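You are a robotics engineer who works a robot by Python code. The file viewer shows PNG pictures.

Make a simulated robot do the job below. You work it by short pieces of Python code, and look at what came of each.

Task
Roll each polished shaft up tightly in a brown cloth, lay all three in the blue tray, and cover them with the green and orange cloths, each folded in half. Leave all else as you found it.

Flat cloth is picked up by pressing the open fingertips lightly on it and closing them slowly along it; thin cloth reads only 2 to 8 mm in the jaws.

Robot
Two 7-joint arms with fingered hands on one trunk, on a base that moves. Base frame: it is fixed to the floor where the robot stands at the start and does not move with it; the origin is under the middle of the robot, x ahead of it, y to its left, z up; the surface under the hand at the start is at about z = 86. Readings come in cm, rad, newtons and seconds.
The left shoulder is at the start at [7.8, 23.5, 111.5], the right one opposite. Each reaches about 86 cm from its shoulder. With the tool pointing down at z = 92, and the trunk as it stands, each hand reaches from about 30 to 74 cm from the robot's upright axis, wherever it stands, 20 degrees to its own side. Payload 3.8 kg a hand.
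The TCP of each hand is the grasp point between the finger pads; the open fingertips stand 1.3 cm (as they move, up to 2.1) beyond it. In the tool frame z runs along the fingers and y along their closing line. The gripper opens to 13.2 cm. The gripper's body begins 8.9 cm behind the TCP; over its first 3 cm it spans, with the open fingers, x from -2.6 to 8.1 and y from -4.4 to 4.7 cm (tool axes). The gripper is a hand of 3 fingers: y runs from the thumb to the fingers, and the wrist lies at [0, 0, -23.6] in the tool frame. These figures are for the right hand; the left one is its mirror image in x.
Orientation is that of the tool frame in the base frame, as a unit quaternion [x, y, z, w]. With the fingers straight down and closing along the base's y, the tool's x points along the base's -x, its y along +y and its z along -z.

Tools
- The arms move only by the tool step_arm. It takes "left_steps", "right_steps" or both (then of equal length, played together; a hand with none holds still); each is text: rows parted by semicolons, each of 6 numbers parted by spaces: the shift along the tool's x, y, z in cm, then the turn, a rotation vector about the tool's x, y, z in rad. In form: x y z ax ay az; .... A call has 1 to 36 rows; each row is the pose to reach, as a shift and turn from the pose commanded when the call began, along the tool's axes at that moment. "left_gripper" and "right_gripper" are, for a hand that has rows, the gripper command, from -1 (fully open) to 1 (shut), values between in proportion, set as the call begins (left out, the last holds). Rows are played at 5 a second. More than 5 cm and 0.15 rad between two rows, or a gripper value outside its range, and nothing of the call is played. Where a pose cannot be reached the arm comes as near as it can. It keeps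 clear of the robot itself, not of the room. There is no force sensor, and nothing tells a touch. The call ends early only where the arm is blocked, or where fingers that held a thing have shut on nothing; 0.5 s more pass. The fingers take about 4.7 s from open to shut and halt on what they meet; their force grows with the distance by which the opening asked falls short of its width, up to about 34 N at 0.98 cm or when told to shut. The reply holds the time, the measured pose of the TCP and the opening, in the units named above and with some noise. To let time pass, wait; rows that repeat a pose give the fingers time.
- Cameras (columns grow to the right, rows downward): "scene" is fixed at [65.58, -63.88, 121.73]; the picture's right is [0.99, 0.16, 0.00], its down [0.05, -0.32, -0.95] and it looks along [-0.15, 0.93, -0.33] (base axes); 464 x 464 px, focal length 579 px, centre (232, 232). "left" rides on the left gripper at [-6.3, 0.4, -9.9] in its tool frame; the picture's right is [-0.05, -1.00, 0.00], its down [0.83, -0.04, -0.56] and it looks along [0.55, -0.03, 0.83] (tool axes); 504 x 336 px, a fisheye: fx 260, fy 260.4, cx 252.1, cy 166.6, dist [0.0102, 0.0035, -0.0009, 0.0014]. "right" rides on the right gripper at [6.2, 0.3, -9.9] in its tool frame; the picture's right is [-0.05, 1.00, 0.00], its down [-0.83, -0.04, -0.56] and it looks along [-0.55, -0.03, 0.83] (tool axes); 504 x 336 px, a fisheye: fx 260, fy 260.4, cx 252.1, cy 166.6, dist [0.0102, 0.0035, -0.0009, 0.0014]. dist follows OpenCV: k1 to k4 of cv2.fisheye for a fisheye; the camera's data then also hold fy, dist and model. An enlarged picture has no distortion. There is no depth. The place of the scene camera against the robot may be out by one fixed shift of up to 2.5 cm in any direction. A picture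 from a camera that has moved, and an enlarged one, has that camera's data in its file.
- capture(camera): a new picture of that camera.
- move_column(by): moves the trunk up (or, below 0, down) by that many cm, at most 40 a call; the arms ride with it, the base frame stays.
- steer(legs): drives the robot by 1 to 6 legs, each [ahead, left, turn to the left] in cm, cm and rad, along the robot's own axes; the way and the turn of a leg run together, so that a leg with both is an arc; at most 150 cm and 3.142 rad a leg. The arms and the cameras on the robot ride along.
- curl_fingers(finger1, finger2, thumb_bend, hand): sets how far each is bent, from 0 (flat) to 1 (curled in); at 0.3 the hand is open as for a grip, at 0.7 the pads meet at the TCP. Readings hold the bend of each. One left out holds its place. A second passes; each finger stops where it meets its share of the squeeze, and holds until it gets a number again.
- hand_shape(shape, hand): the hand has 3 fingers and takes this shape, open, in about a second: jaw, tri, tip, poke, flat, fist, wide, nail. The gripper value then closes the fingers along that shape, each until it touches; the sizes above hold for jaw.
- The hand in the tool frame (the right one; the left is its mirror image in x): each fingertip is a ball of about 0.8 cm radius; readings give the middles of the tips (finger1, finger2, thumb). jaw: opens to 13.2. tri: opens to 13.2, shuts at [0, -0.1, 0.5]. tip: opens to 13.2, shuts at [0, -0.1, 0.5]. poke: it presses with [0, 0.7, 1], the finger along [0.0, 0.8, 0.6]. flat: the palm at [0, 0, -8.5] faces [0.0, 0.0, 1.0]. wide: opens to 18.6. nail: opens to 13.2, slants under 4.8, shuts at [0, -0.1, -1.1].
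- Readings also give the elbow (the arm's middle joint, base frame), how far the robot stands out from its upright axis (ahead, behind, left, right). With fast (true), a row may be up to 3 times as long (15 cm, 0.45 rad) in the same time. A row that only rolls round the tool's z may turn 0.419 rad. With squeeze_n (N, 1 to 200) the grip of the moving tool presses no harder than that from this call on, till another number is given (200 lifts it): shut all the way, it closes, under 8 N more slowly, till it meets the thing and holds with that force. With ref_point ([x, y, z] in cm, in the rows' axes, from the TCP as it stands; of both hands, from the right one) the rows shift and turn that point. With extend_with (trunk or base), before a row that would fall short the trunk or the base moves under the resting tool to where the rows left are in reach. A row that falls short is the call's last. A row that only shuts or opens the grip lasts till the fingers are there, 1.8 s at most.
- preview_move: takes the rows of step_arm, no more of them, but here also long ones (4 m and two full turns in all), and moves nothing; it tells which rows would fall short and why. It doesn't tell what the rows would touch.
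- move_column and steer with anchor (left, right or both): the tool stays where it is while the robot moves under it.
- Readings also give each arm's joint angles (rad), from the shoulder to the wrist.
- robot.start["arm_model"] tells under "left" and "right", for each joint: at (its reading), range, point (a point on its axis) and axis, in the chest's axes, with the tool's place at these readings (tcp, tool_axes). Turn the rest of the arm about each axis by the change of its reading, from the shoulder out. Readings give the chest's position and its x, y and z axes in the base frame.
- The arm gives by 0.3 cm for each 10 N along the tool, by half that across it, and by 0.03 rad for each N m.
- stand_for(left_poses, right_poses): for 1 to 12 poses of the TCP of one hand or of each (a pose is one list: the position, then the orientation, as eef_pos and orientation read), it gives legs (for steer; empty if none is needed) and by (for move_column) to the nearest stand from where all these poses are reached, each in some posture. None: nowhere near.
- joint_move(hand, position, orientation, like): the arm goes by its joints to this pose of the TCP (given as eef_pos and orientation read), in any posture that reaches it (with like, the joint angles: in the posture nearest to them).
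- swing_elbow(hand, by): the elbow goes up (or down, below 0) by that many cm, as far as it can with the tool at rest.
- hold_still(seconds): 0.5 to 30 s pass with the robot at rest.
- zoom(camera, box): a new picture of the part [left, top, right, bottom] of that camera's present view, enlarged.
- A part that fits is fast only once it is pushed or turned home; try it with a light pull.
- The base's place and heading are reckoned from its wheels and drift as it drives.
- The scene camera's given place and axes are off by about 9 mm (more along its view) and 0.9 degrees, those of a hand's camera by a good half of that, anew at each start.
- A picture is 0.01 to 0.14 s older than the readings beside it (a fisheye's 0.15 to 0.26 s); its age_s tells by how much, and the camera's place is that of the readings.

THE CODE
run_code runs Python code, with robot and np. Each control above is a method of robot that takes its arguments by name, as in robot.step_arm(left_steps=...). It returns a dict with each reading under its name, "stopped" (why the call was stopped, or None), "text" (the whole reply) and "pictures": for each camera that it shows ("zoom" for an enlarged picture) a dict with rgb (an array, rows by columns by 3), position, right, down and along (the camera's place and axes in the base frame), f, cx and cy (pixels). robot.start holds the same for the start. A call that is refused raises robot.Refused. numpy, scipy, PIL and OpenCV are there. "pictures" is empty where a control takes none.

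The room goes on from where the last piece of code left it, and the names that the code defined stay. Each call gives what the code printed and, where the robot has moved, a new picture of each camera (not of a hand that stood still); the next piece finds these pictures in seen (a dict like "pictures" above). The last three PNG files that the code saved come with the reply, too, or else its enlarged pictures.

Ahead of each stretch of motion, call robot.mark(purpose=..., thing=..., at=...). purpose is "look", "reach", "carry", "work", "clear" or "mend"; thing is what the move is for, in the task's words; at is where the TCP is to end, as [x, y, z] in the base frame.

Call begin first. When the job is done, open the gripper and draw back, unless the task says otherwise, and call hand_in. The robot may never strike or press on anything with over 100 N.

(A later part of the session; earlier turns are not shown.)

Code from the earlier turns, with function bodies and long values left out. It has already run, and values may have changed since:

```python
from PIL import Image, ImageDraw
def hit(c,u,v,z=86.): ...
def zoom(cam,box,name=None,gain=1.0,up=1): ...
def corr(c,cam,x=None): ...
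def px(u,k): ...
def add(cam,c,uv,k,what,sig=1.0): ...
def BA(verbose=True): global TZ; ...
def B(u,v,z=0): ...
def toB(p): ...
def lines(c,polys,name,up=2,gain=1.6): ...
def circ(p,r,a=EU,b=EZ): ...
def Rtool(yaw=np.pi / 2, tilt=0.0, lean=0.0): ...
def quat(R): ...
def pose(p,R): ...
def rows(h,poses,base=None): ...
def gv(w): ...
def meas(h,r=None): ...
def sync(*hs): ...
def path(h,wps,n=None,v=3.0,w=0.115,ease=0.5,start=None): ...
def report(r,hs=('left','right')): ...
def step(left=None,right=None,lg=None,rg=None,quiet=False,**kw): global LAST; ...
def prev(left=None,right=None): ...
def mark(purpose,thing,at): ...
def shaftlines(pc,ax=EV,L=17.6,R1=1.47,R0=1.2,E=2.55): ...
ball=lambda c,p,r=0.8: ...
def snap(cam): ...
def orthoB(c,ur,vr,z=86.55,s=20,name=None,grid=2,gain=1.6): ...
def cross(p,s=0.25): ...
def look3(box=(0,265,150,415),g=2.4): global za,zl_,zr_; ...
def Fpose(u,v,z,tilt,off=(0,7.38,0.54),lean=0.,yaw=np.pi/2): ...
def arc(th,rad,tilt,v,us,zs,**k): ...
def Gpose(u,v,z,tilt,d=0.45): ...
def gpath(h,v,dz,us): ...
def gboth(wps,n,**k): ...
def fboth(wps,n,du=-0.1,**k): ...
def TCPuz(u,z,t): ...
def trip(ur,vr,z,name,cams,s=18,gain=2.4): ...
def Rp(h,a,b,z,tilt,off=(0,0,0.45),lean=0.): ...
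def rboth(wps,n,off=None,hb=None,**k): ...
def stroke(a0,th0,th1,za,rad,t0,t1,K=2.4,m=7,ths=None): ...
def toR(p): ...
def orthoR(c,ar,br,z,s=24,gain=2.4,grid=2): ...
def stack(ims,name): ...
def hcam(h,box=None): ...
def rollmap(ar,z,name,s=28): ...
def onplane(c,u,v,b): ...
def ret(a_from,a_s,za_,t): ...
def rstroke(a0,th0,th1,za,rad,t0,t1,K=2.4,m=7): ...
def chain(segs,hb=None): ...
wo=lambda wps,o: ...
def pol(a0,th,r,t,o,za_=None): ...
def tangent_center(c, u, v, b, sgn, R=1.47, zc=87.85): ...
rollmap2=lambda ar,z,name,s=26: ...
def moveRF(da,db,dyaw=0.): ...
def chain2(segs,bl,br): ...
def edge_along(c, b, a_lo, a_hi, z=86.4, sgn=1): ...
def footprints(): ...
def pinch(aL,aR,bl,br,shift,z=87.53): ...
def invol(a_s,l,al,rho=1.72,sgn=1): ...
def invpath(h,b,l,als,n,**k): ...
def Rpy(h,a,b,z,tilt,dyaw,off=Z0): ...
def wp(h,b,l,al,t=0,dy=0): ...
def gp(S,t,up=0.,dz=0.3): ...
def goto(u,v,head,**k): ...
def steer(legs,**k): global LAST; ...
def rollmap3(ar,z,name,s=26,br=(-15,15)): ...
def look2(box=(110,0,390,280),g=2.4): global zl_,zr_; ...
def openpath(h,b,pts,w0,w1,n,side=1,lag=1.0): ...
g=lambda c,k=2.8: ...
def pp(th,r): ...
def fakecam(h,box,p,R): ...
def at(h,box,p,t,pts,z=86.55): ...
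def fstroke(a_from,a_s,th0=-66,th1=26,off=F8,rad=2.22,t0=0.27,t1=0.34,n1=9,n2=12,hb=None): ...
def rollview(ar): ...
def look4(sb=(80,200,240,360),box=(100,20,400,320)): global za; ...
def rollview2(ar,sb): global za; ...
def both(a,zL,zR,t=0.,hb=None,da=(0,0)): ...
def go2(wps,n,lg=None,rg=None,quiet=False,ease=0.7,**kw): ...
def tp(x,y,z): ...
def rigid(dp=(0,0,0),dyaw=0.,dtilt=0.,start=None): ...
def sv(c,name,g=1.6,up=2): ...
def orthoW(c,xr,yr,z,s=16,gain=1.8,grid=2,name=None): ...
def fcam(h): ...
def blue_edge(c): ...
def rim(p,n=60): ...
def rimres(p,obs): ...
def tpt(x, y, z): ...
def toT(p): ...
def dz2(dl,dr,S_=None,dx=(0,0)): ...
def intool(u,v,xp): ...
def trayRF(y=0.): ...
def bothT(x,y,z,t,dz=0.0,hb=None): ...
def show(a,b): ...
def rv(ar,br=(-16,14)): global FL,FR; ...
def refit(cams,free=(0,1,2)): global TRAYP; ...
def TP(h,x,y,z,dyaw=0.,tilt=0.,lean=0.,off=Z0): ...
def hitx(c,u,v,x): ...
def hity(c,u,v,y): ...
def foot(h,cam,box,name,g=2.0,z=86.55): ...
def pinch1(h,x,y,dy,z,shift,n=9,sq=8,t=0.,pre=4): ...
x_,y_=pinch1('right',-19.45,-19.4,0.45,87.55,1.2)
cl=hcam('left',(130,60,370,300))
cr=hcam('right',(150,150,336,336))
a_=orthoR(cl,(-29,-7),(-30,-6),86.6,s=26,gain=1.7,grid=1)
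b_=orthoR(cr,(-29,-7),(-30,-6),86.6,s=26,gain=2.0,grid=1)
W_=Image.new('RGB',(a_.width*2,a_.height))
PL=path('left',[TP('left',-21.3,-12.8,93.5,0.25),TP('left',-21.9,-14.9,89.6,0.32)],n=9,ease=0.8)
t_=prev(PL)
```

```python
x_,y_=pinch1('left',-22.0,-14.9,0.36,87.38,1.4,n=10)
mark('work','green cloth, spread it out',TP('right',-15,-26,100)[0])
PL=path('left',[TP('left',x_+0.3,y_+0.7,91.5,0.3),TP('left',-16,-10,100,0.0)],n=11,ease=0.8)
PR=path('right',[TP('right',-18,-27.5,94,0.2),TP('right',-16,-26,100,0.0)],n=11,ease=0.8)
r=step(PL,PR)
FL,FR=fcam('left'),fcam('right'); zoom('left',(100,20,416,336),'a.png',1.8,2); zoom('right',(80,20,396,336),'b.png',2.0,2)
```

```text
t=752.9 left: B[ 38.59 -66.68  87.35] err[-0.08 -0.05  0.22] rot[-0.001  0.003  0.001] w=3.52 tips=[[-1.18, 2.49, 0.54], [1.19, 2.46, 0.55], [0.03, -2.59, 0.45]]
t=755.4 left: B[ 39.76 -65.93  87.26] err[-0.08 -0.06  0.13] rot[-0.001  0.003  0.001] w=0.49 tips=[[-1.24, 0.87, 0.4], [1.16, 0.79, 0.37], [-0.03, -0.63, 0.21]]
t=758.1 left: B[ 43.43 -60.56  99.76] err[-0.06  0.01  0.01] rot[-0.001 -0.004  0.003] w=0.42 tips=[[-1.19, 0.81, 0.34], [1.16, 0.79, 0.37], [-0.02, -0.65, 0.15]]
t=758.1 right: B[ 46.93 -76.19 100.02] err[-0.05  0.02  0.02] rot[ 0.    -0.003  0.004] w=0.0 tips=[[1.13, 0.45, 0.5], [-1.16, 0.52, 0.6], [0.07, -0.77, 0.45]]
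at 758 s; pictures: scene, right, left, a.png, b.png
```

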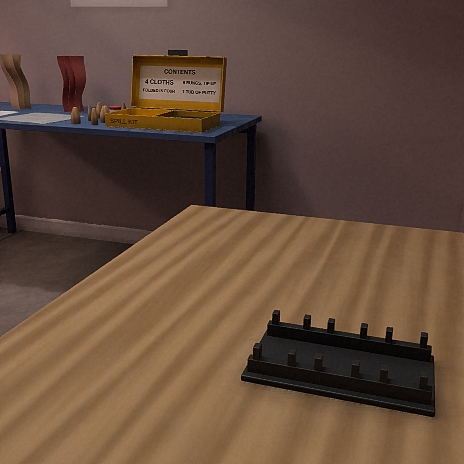

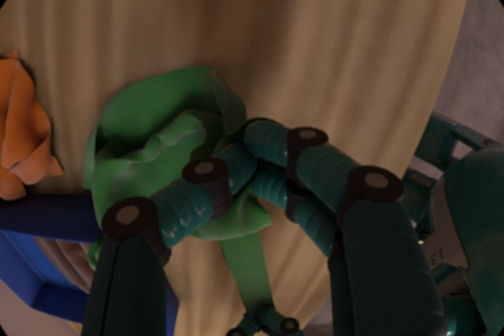

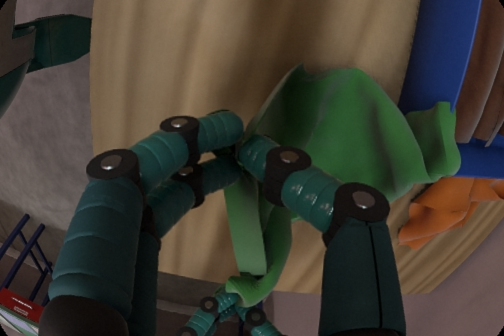

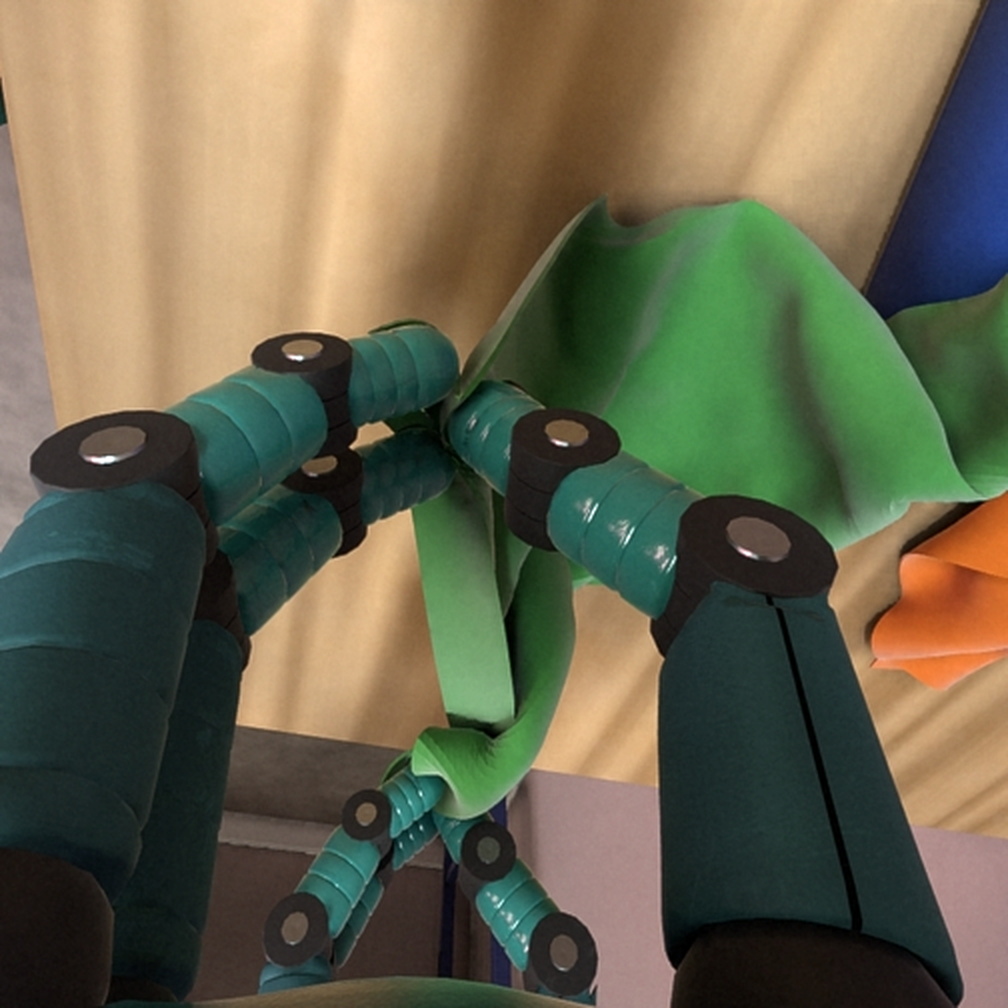

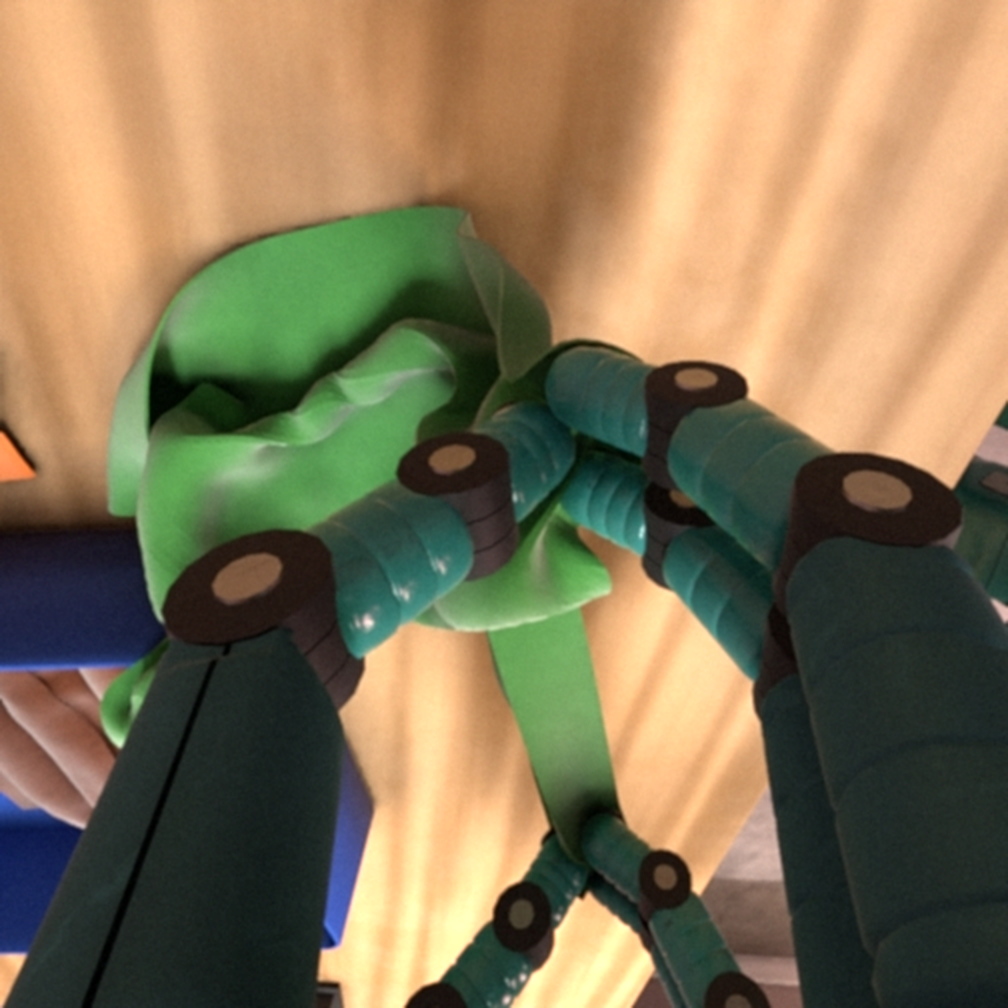

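```python
PL=path('left',[TP('left',-12,-6,111,0.0,0.15)],n=10,ease=0.8)
PR=path('right',[TP('right',-12,-27,111,0.0,0.15)],n=10,ease=0.8)
r=step(PL,PR)
zoom('left',(100,20,416,336),'a.png',1.8,2); zoom('right',(80,20,396,336),'b.png',2.0,2)
```

```text
t=760.6 left: B[ 46.46 -55.82 110.75] err[-0.1  -0.01  0.  ] rot[-0.002 -0.002  0.003] w=0.42 tips=[[-1.19, 0.81, 0.34], [1.16, 0.79, 0.37], [0.01, -0.66, 0.3]]
t=760.6 right: B[ 51.09 -76.32 111.  ] err[-0.01  0.02  0.  ] rot[0.    0.001 0.003] w=0.0 tips=[[1.13, 0.45, 0.5], [-1.16, 0.52, 0.6], [0.07, -0.77, 0.45]]
at 761 s; pictures: scene, right, left, a.png, b.png
```

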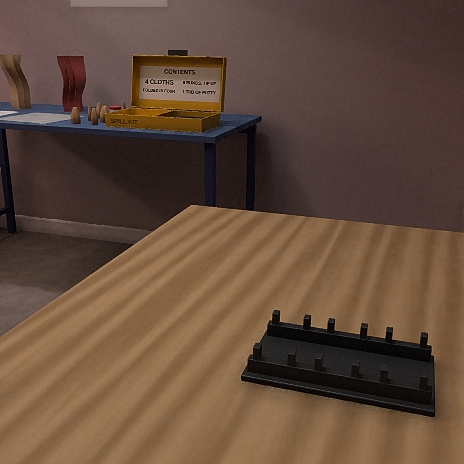

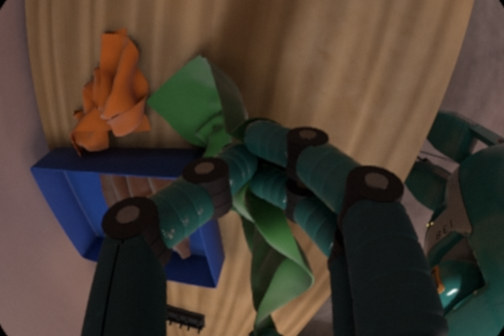

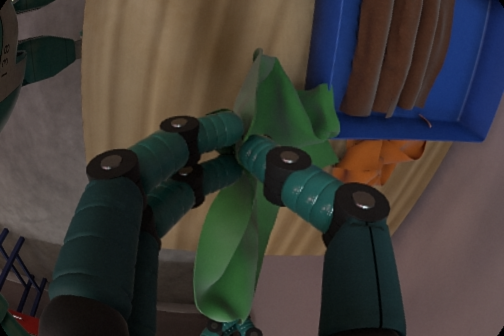

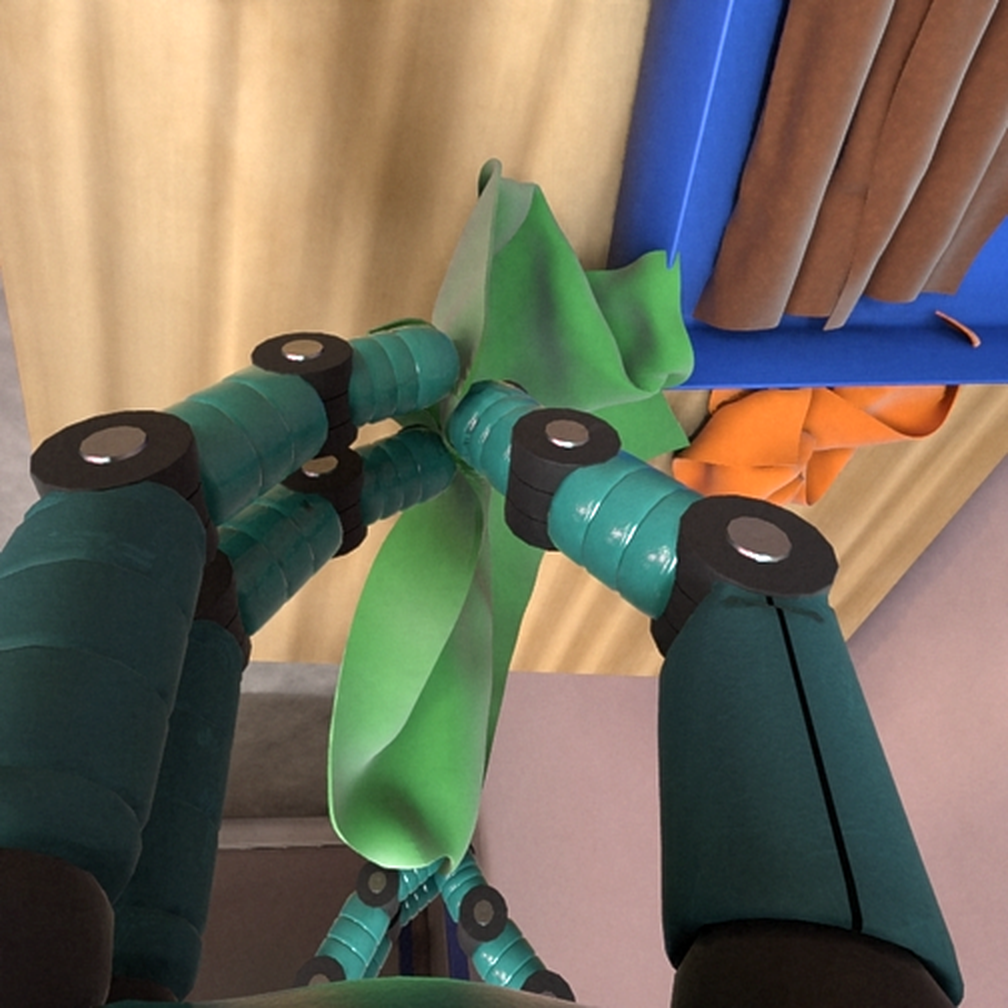

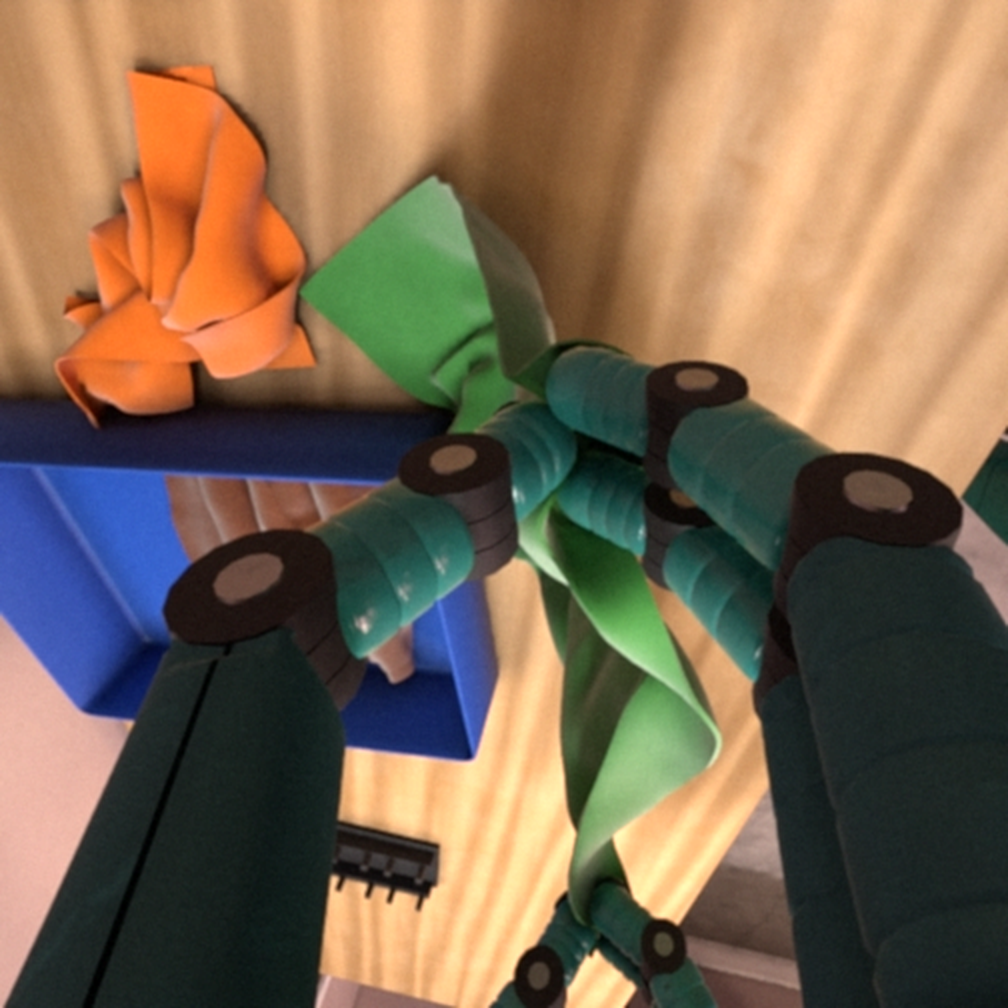

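```python
PL=path('left',[TP('left',-8,-5,121,0.0,0.35),TP('left',-5,-4.5,131,0.0,0.58)],n=16,ease=0.8)
PR=path('right',[TP('right',-8,-27.5,121,0.0,0.35),TP('right',-5,-28.5,131,0.0,0.58)],n=16,ease=0.8)
t_=prev(PL,PR)
if 'every row is in reach' in t_:
    r=step(PL,PR)
    zoom('left',(60,0,396,336),'a.png',1.8,2); zoom('right',(100,0,436,336),'b.png',2.0,2)
```

```text
every row is in reach
t=764.6 left: B[ 52.97 -52.92 130.83] err[-0.11 -0.05  0.08] rot[-0.004 -0.004 -0.   ] w=0.42 tips=[[-1.19, 0.81, 0.34], [1.16, 0.79, 0.37], [0.01, -0.66, 0.3]]
t=764.6 right: B[ 58.26 -76.29 131.03] err[-0.    0.03  0.03] rot[ 0.001  0.    -0.003] w=0.0 tips=[[1.23, 0.01, 0.28], [-1.16, 0.52, 0.6], [-0.02, -0.56, 0.41]]
at 766 s; pictures: scene, right, left, a.png, b.png
```

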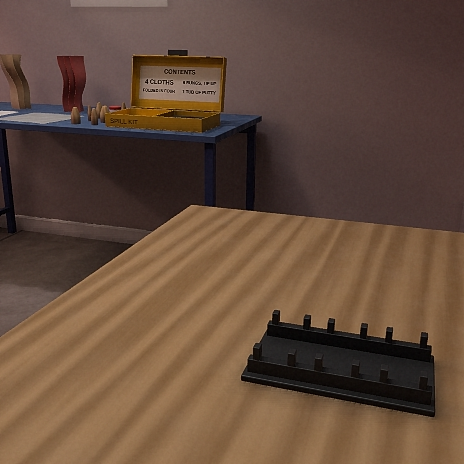

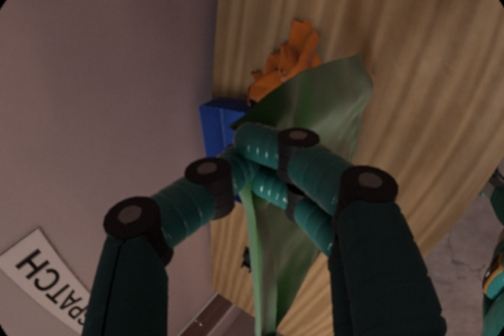

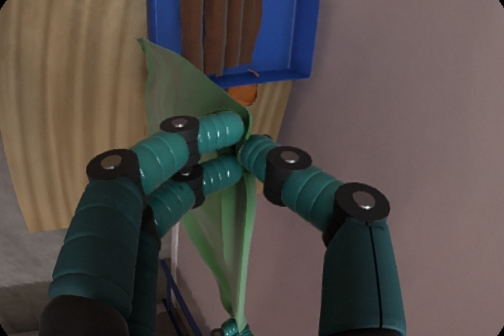

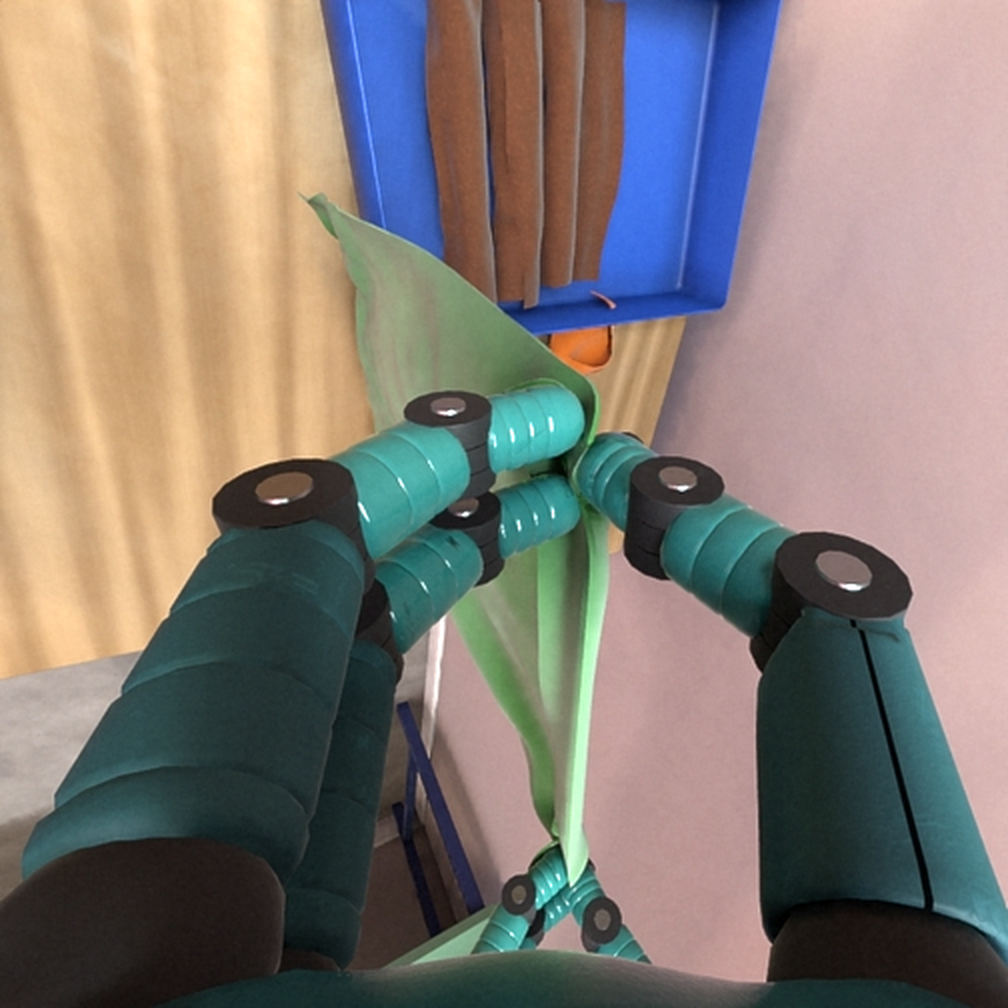

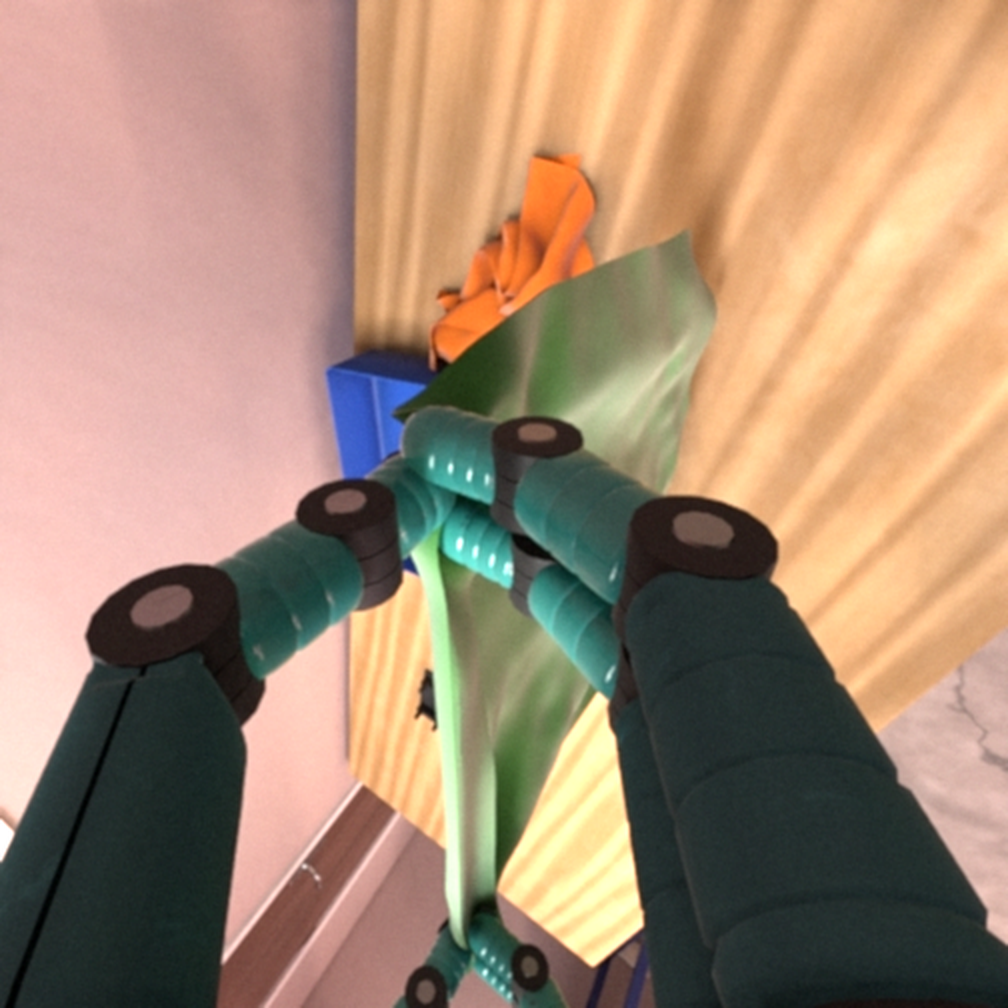

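```python
cl=hcam('left',(60,0,396,336)); cr=hcam('right',(100,0,436,336))
for x in(-5.5,-4.5,-3.5): print(x,hitx(cl,150.5,96.5,x).round(1),hitx(cr,343.5,116,x).round(1))
print(toT(cl['position']),toT(cr['position']))
c=hcam('right',(190,100,300,210)); sv(c,'a.png',2.2,1.8)
c=hcam('left',(190,290,280,336)); sv(c,'b.png',1.6,1.8)
```

```text
-5.5 [-5.5 -2.3 98.6] [ -5.5 -31.4 113.9]
-4.5 [-4.5 -3.1 90.8] [ -4.5 -30.7 109. ]
-3.5 [-3.5 -3.9 83.1] [ -3.5 -30.1 104.2]
[-10.7644003    1.83273017 139.40542493] [-10.59784992 -34.72043044 138.62815888]
at 767 s; pictures: a.png, b.png
```

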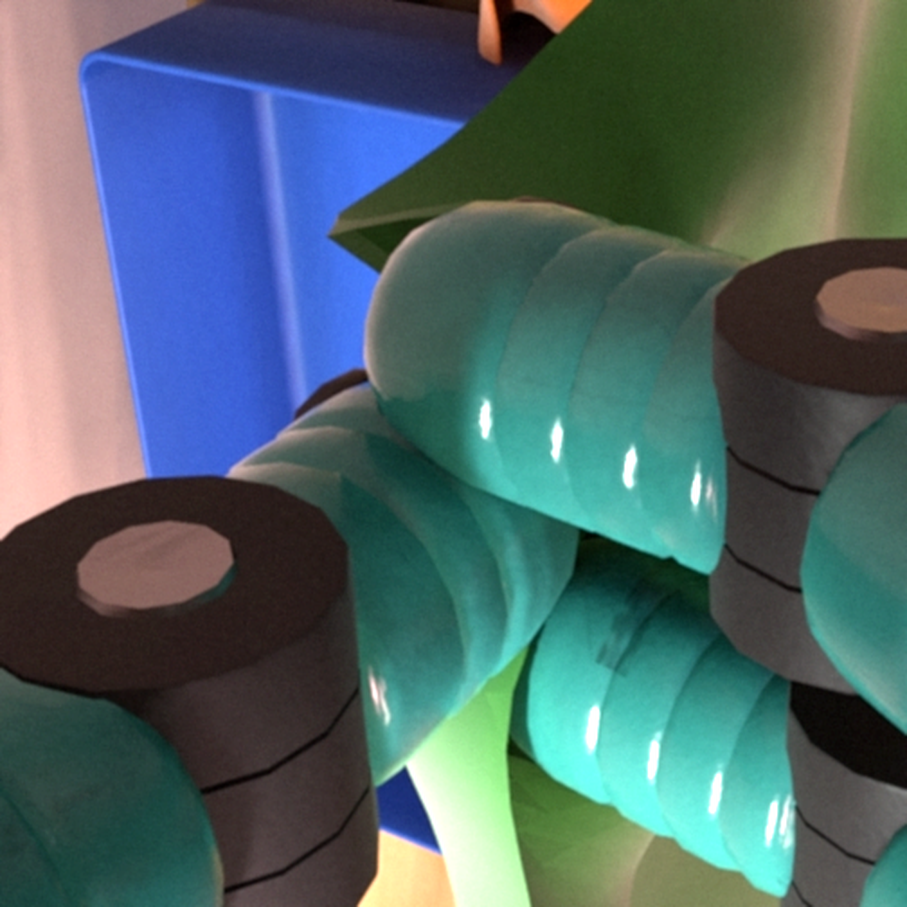

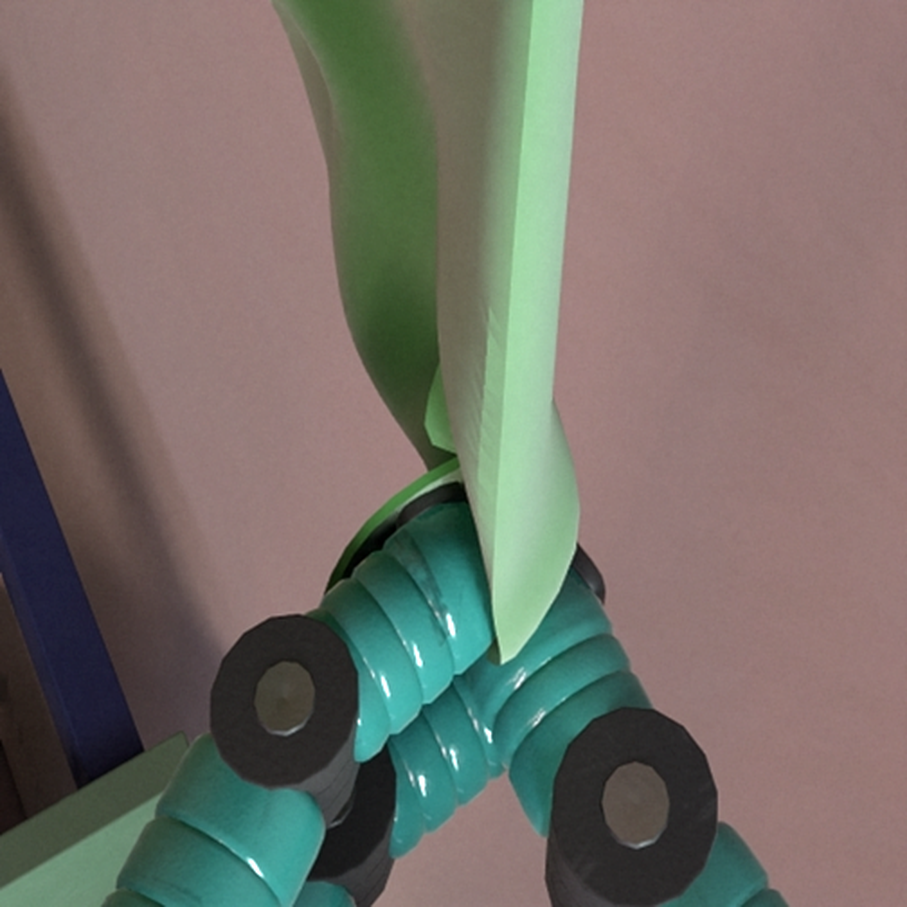

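```python
mark('work','green cloth, lay it flat on the bench',TP('right',-32,-29,88.5)[0])
PL=path('left',[TP('left',-4.0,-5.6,125,0.0,0.5),TP('left',-6.3,-6.0,119,0.0,0.4)],n=11,ease=0.9)
PR=path('right',[TP('right',-4.0,-28.9,125,0.0,0.5),TP('right',-6.3,-29.2,119,0.0,0.4)],n=11,ease=0.9)
t_=prev(PL,PR)
if 'every row is in reach' in t_:
    r=step(PL,PR)
    cl=hcam('left',(60,0,396,336)); cr=hcam('right',(100,0,436,336)); sv(cl,'a.png',1.8,2); sv(cr,'b.png',2.0,2)
```

```text
every row is in reach
t=770.0 left: B[ 52.   -54.65 118.77] err[-0.12 -0.04  0.02] rot[-0.003 -0.003  0.001] w=0.42 tips=[[-1.19, 0.81, 0.34], [1.16, 0.79, 0.37], [0.01, -0.66, 0.3]]
t=770.0 right: B[ 57.05 -77.29 119.  ] err[-0.09 -0.01 -0.  ] rot[-0.003 -0.003 -0.001] w=0.0 tips=[[1.26, -0.05, 0.42], [-1.16, 0.52, 0.6], [-0.02, -0.56, 0.41]]
at 771 s; pictures: scene, right, left, a.png, b.png
```

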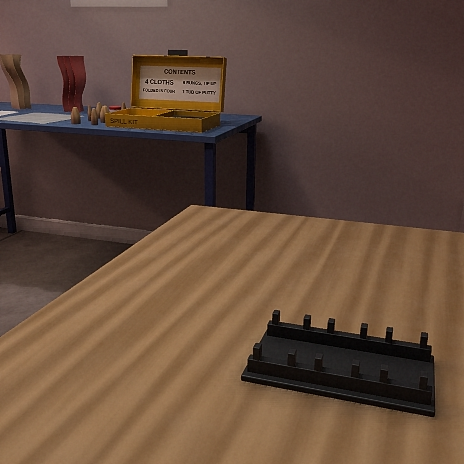

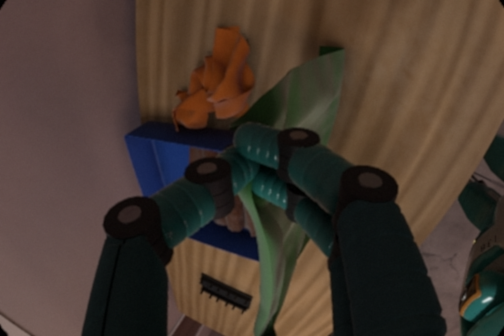

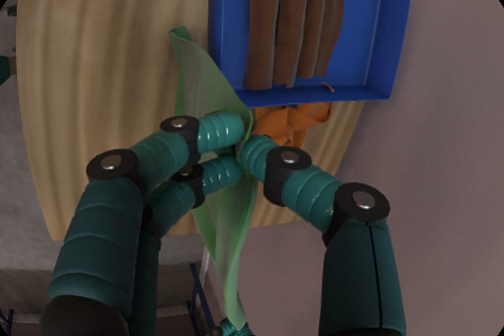

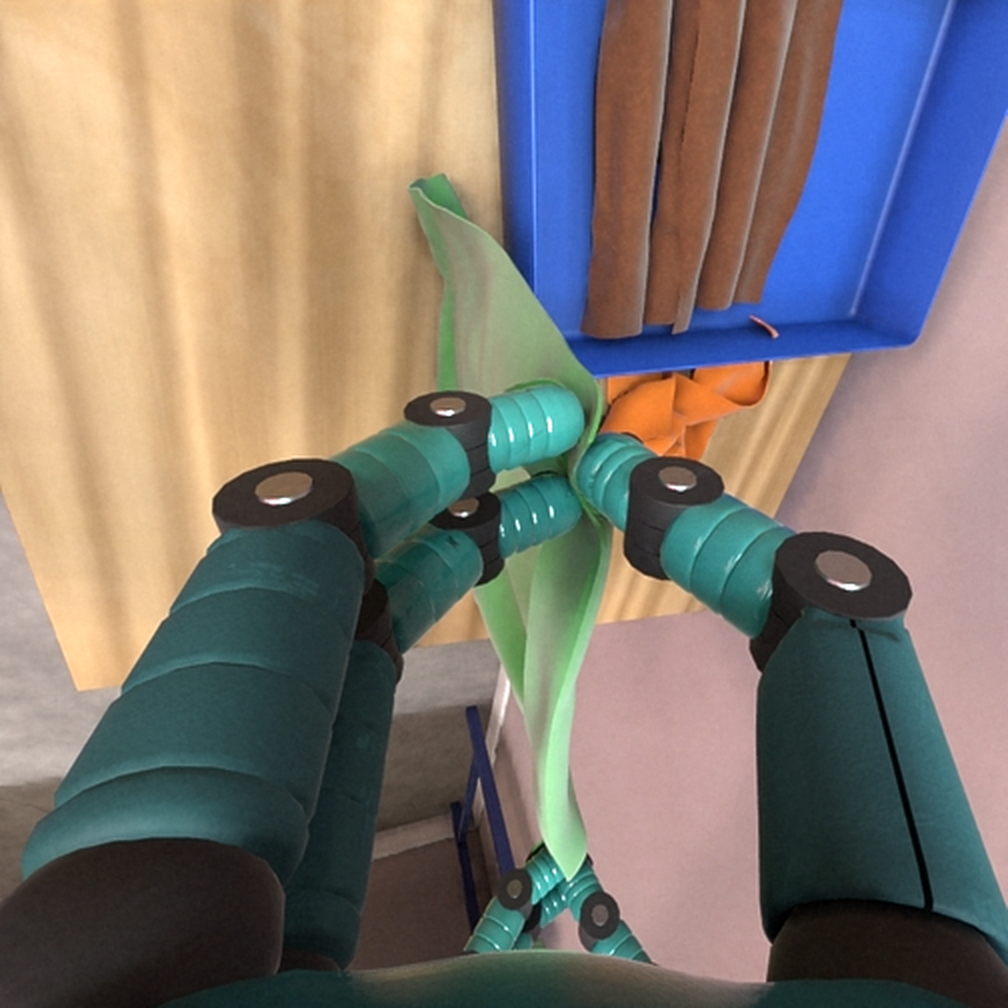

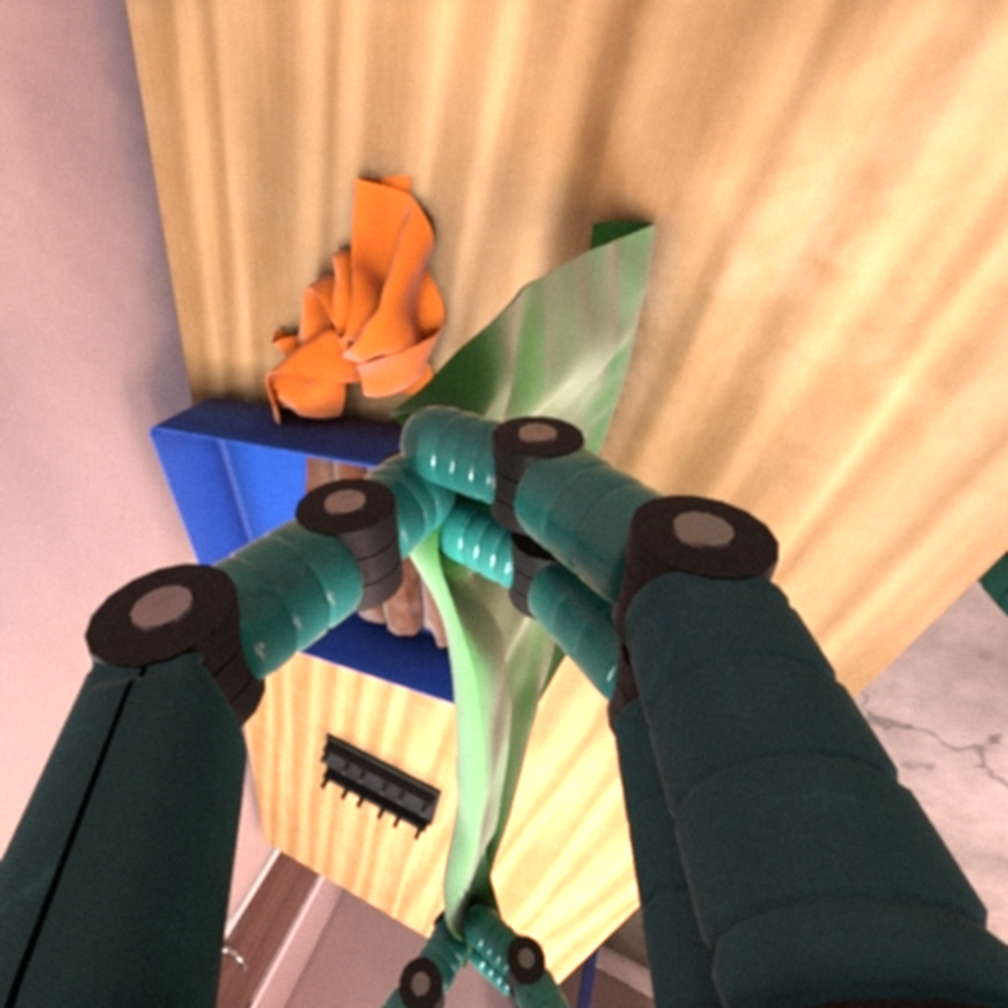

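```python
k4=toT(hit(cr,297,111.5,86.55)); k1=toT(hit(cl,222,87,86.55)); print(k1.round(1),k4.round(1),np.linalg.norm(k1-k4))
print(toT(hit(cr,327,111.5,87.5)).round(1),toT(hit(cl,205,93,87.5)).round(1))
print('bench corner',toT(hit(cl,38.5,345,86.4)).round(1),'edge',toT(hit(cl,1,245,86.4)).round(1))
c=hcam('left',(150,10,230,90)); sv(c,'a.png',1.8,1.6); c=hcam('right',(290,25,370,105)); sv(c,'b.png',2.0,1.6)
```

```text
[-3.9 -2.5 86.6] [ -3.5 -30.5  86.6] 27.99054062526849
[ -7.4 -30.7  87.5] [-6.2 -3.2 87.5]
bench corner [-38.6 -41.4  86.4] edge [-34.6 -21.6  86.4]
at 771 s; pictures: a.png, b.png
```

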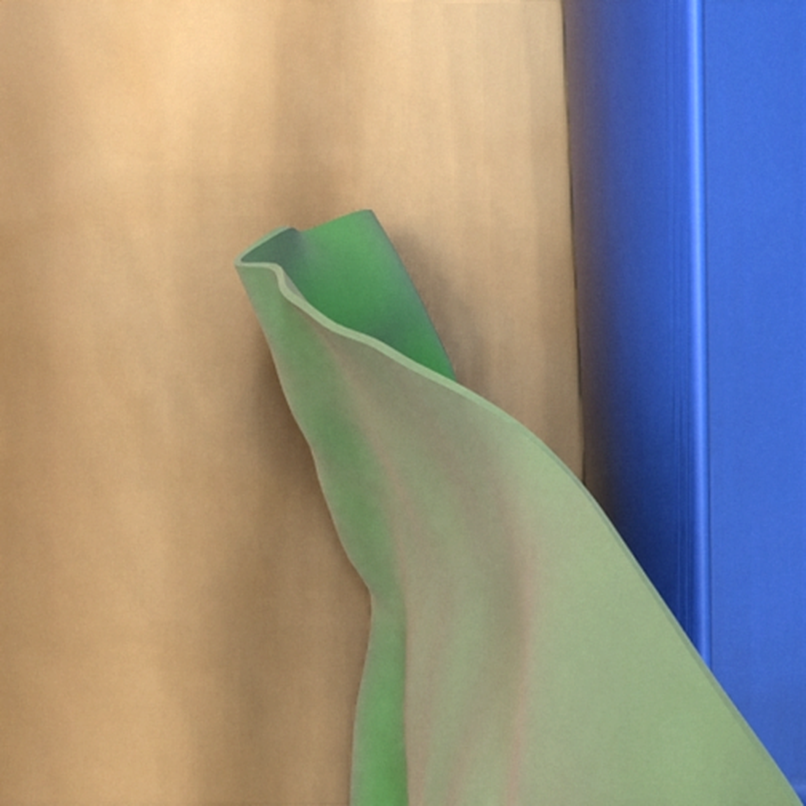

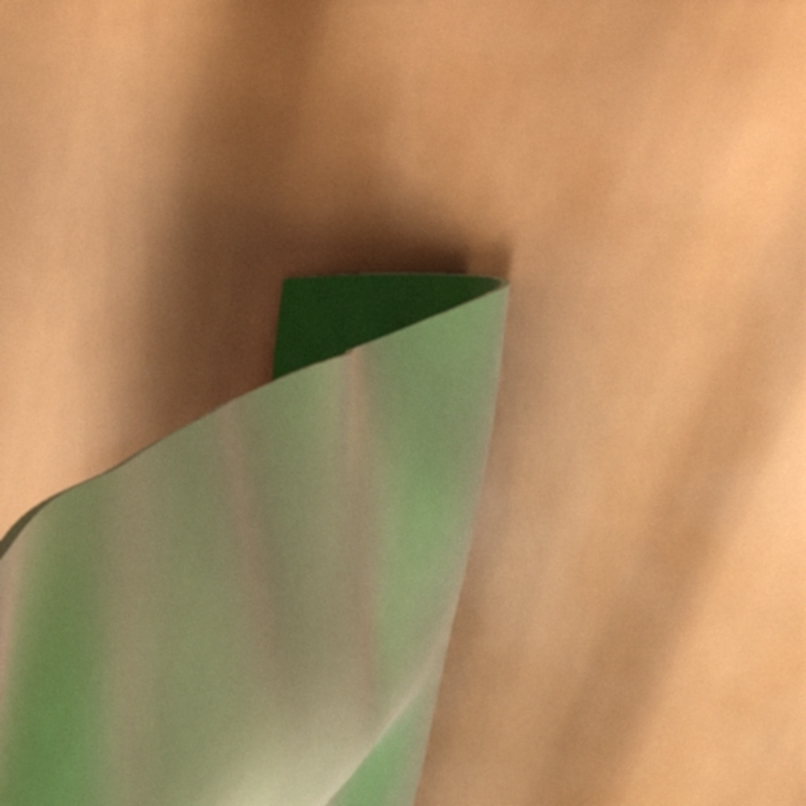

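```python
PL=path('left',[TP('left',-14,-5.7,112.0,0.0,0.27),TP('left',-21,-5.5,105.6,0.0,0.15)],n=12,ease=0.6)
PR=path('right',[TP('right',-14,-28.9,112.0,0.0,0.27),TP('right',-21,-28.7,105.6,0.0,0.15)],n=12,ease=0.6)
t_=prev(PL,PR)
if 'every row is in reach' in t_:
    r=step(PL,PR)
    cl=hcam('left',(100,0,436,336)); cr=hcam('right',(60,0,396,336)); sv(cl,'a.png',1.8,2); sv(cr,'b.png',2.0,2)
```

```text
every row is in reach
t=773.6 left: B[ 37.53 -57.27 105.35] err[-0.13 -0.04  0.  ] rot[-0.004 -0.     0.003] w=0.41 tips=[[-1.19, 0.81, 0.34], [1.16, 0.79, 0.37], [-0.03, -0.61, 0.28]]
t=773.6 right: B[ 42.61 -79.9  105.59] err[-0.06  0.   -0.01] rot[ 0.005 -0.003 -0.001] w=0.0 tips=[[1.26, -0.05, 0.42], [-1.16, 0.52, 0.6], [-0.02, -0.56, 0.41]]
at 774 s; pictures: scene, right, left, a.png, b.png
```

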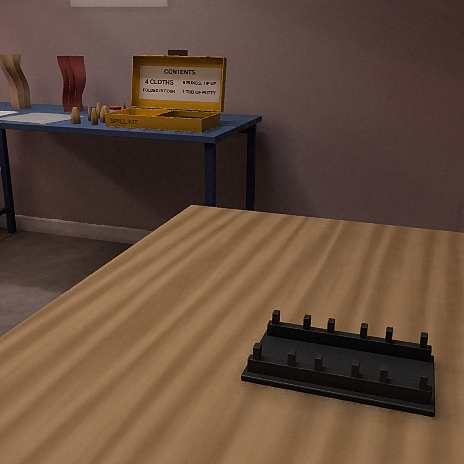

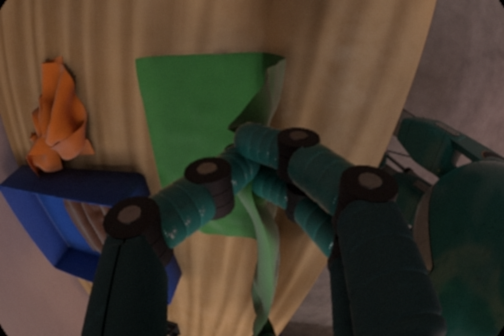

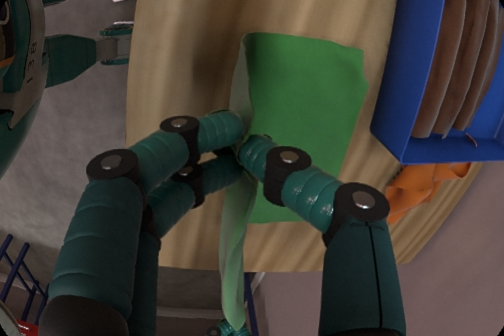

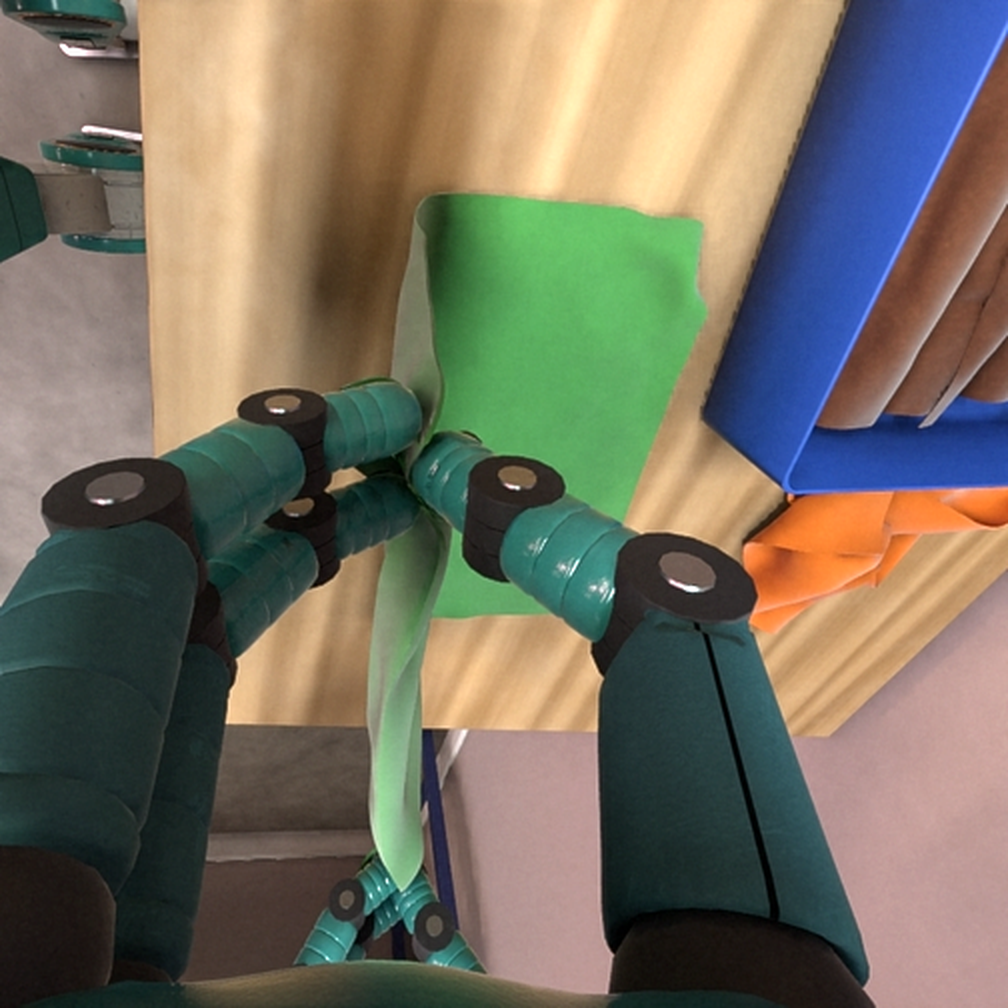

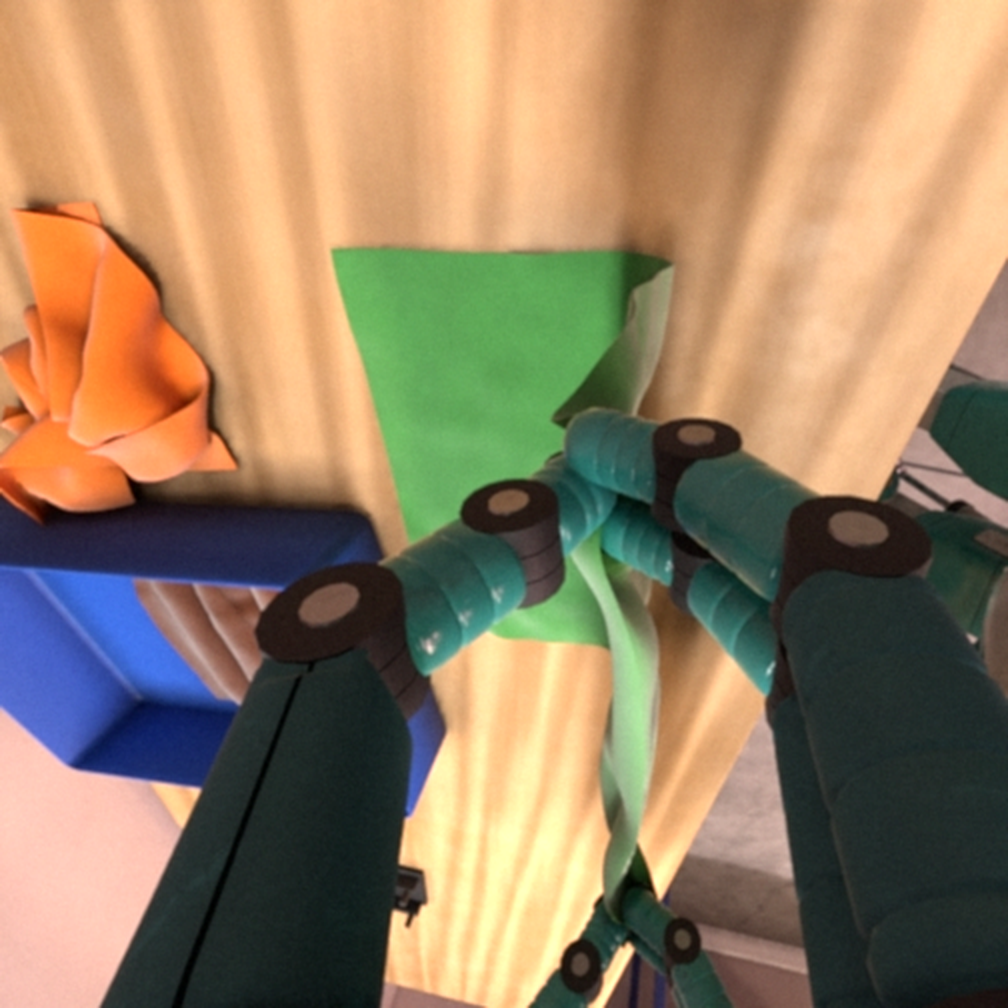

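```python
c=hcam('left',(320,30,390,100)); sv(c,'c.png',1.7,1.6)
r=steer([[-16,-3,0]],anchor='both'); print(r['text'].split('\n')[0:2], r['left_fingertips'],r['right_fingertips'])
PL=path('left',[TP('left',-30,-5.3,97.3,0.0,0.1),TP('left',-38.6,-5.1,89.2,0.0,0.05)],n=13,ease=0.7)
PR=path('right',[TP('right',-30,-28.6,97.3,0.0,0.1),TP('right',-38.6,-28.5,89.2,0.0,0.05)],n=13,ease=0.7)
t_=prev(PL,PR)
if 'every row is in reach' in t_:
    r=step(PL,PR)
    cl=hcam('left',(168,0,504,336)); cr=hcam('right',(0,0,336,336)); sv(cl,'a.png',1.8,2); sv(cr,'b.png',2.0,2)
```

```text
None [-24.35, -59.5, 0.037] [-14.31 -62.68   0.  ]
left [ 37.49 -57.11 105.35]
right [ 42.52 -79.83 105.57]
['t: 778.3', 'left_eef_pos: [27.66, -62.47, 105.35]'] [[-1.19, 0.81, 0.34], [1.16, 0.79, 0.37], [-0.03, -0.61, 0.28]] [[1.26, -0.05, 0.42], [-1.16, 0.52, 0.6], [-0.02, -0.56, 0.41]]
every row is in reach
t=781.5 left: B[ 20.32 -60.58  88.92] err[-0.05 -0.01 -0.03] rot[0. 0. 0.] w=0.41 tips=[[-1.25, 0.82, 0.4], [1.16, 0.79, 0.37], [-0.03, -0.61, 0.28]]
t=781.5 right: B[ 25.41 -83.38  89.22] err[-0.02  0.06  0.02] rot[-0.003 -0.002  0.   ] w=0.0 tips=[[1.26, -0.05, 0.42], [-1.22, 0.61, 0.6], [0.01, -0.52, 0.44]]
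at 782 s; pictures: scene, right, left, c.png, a.png, b.png
```

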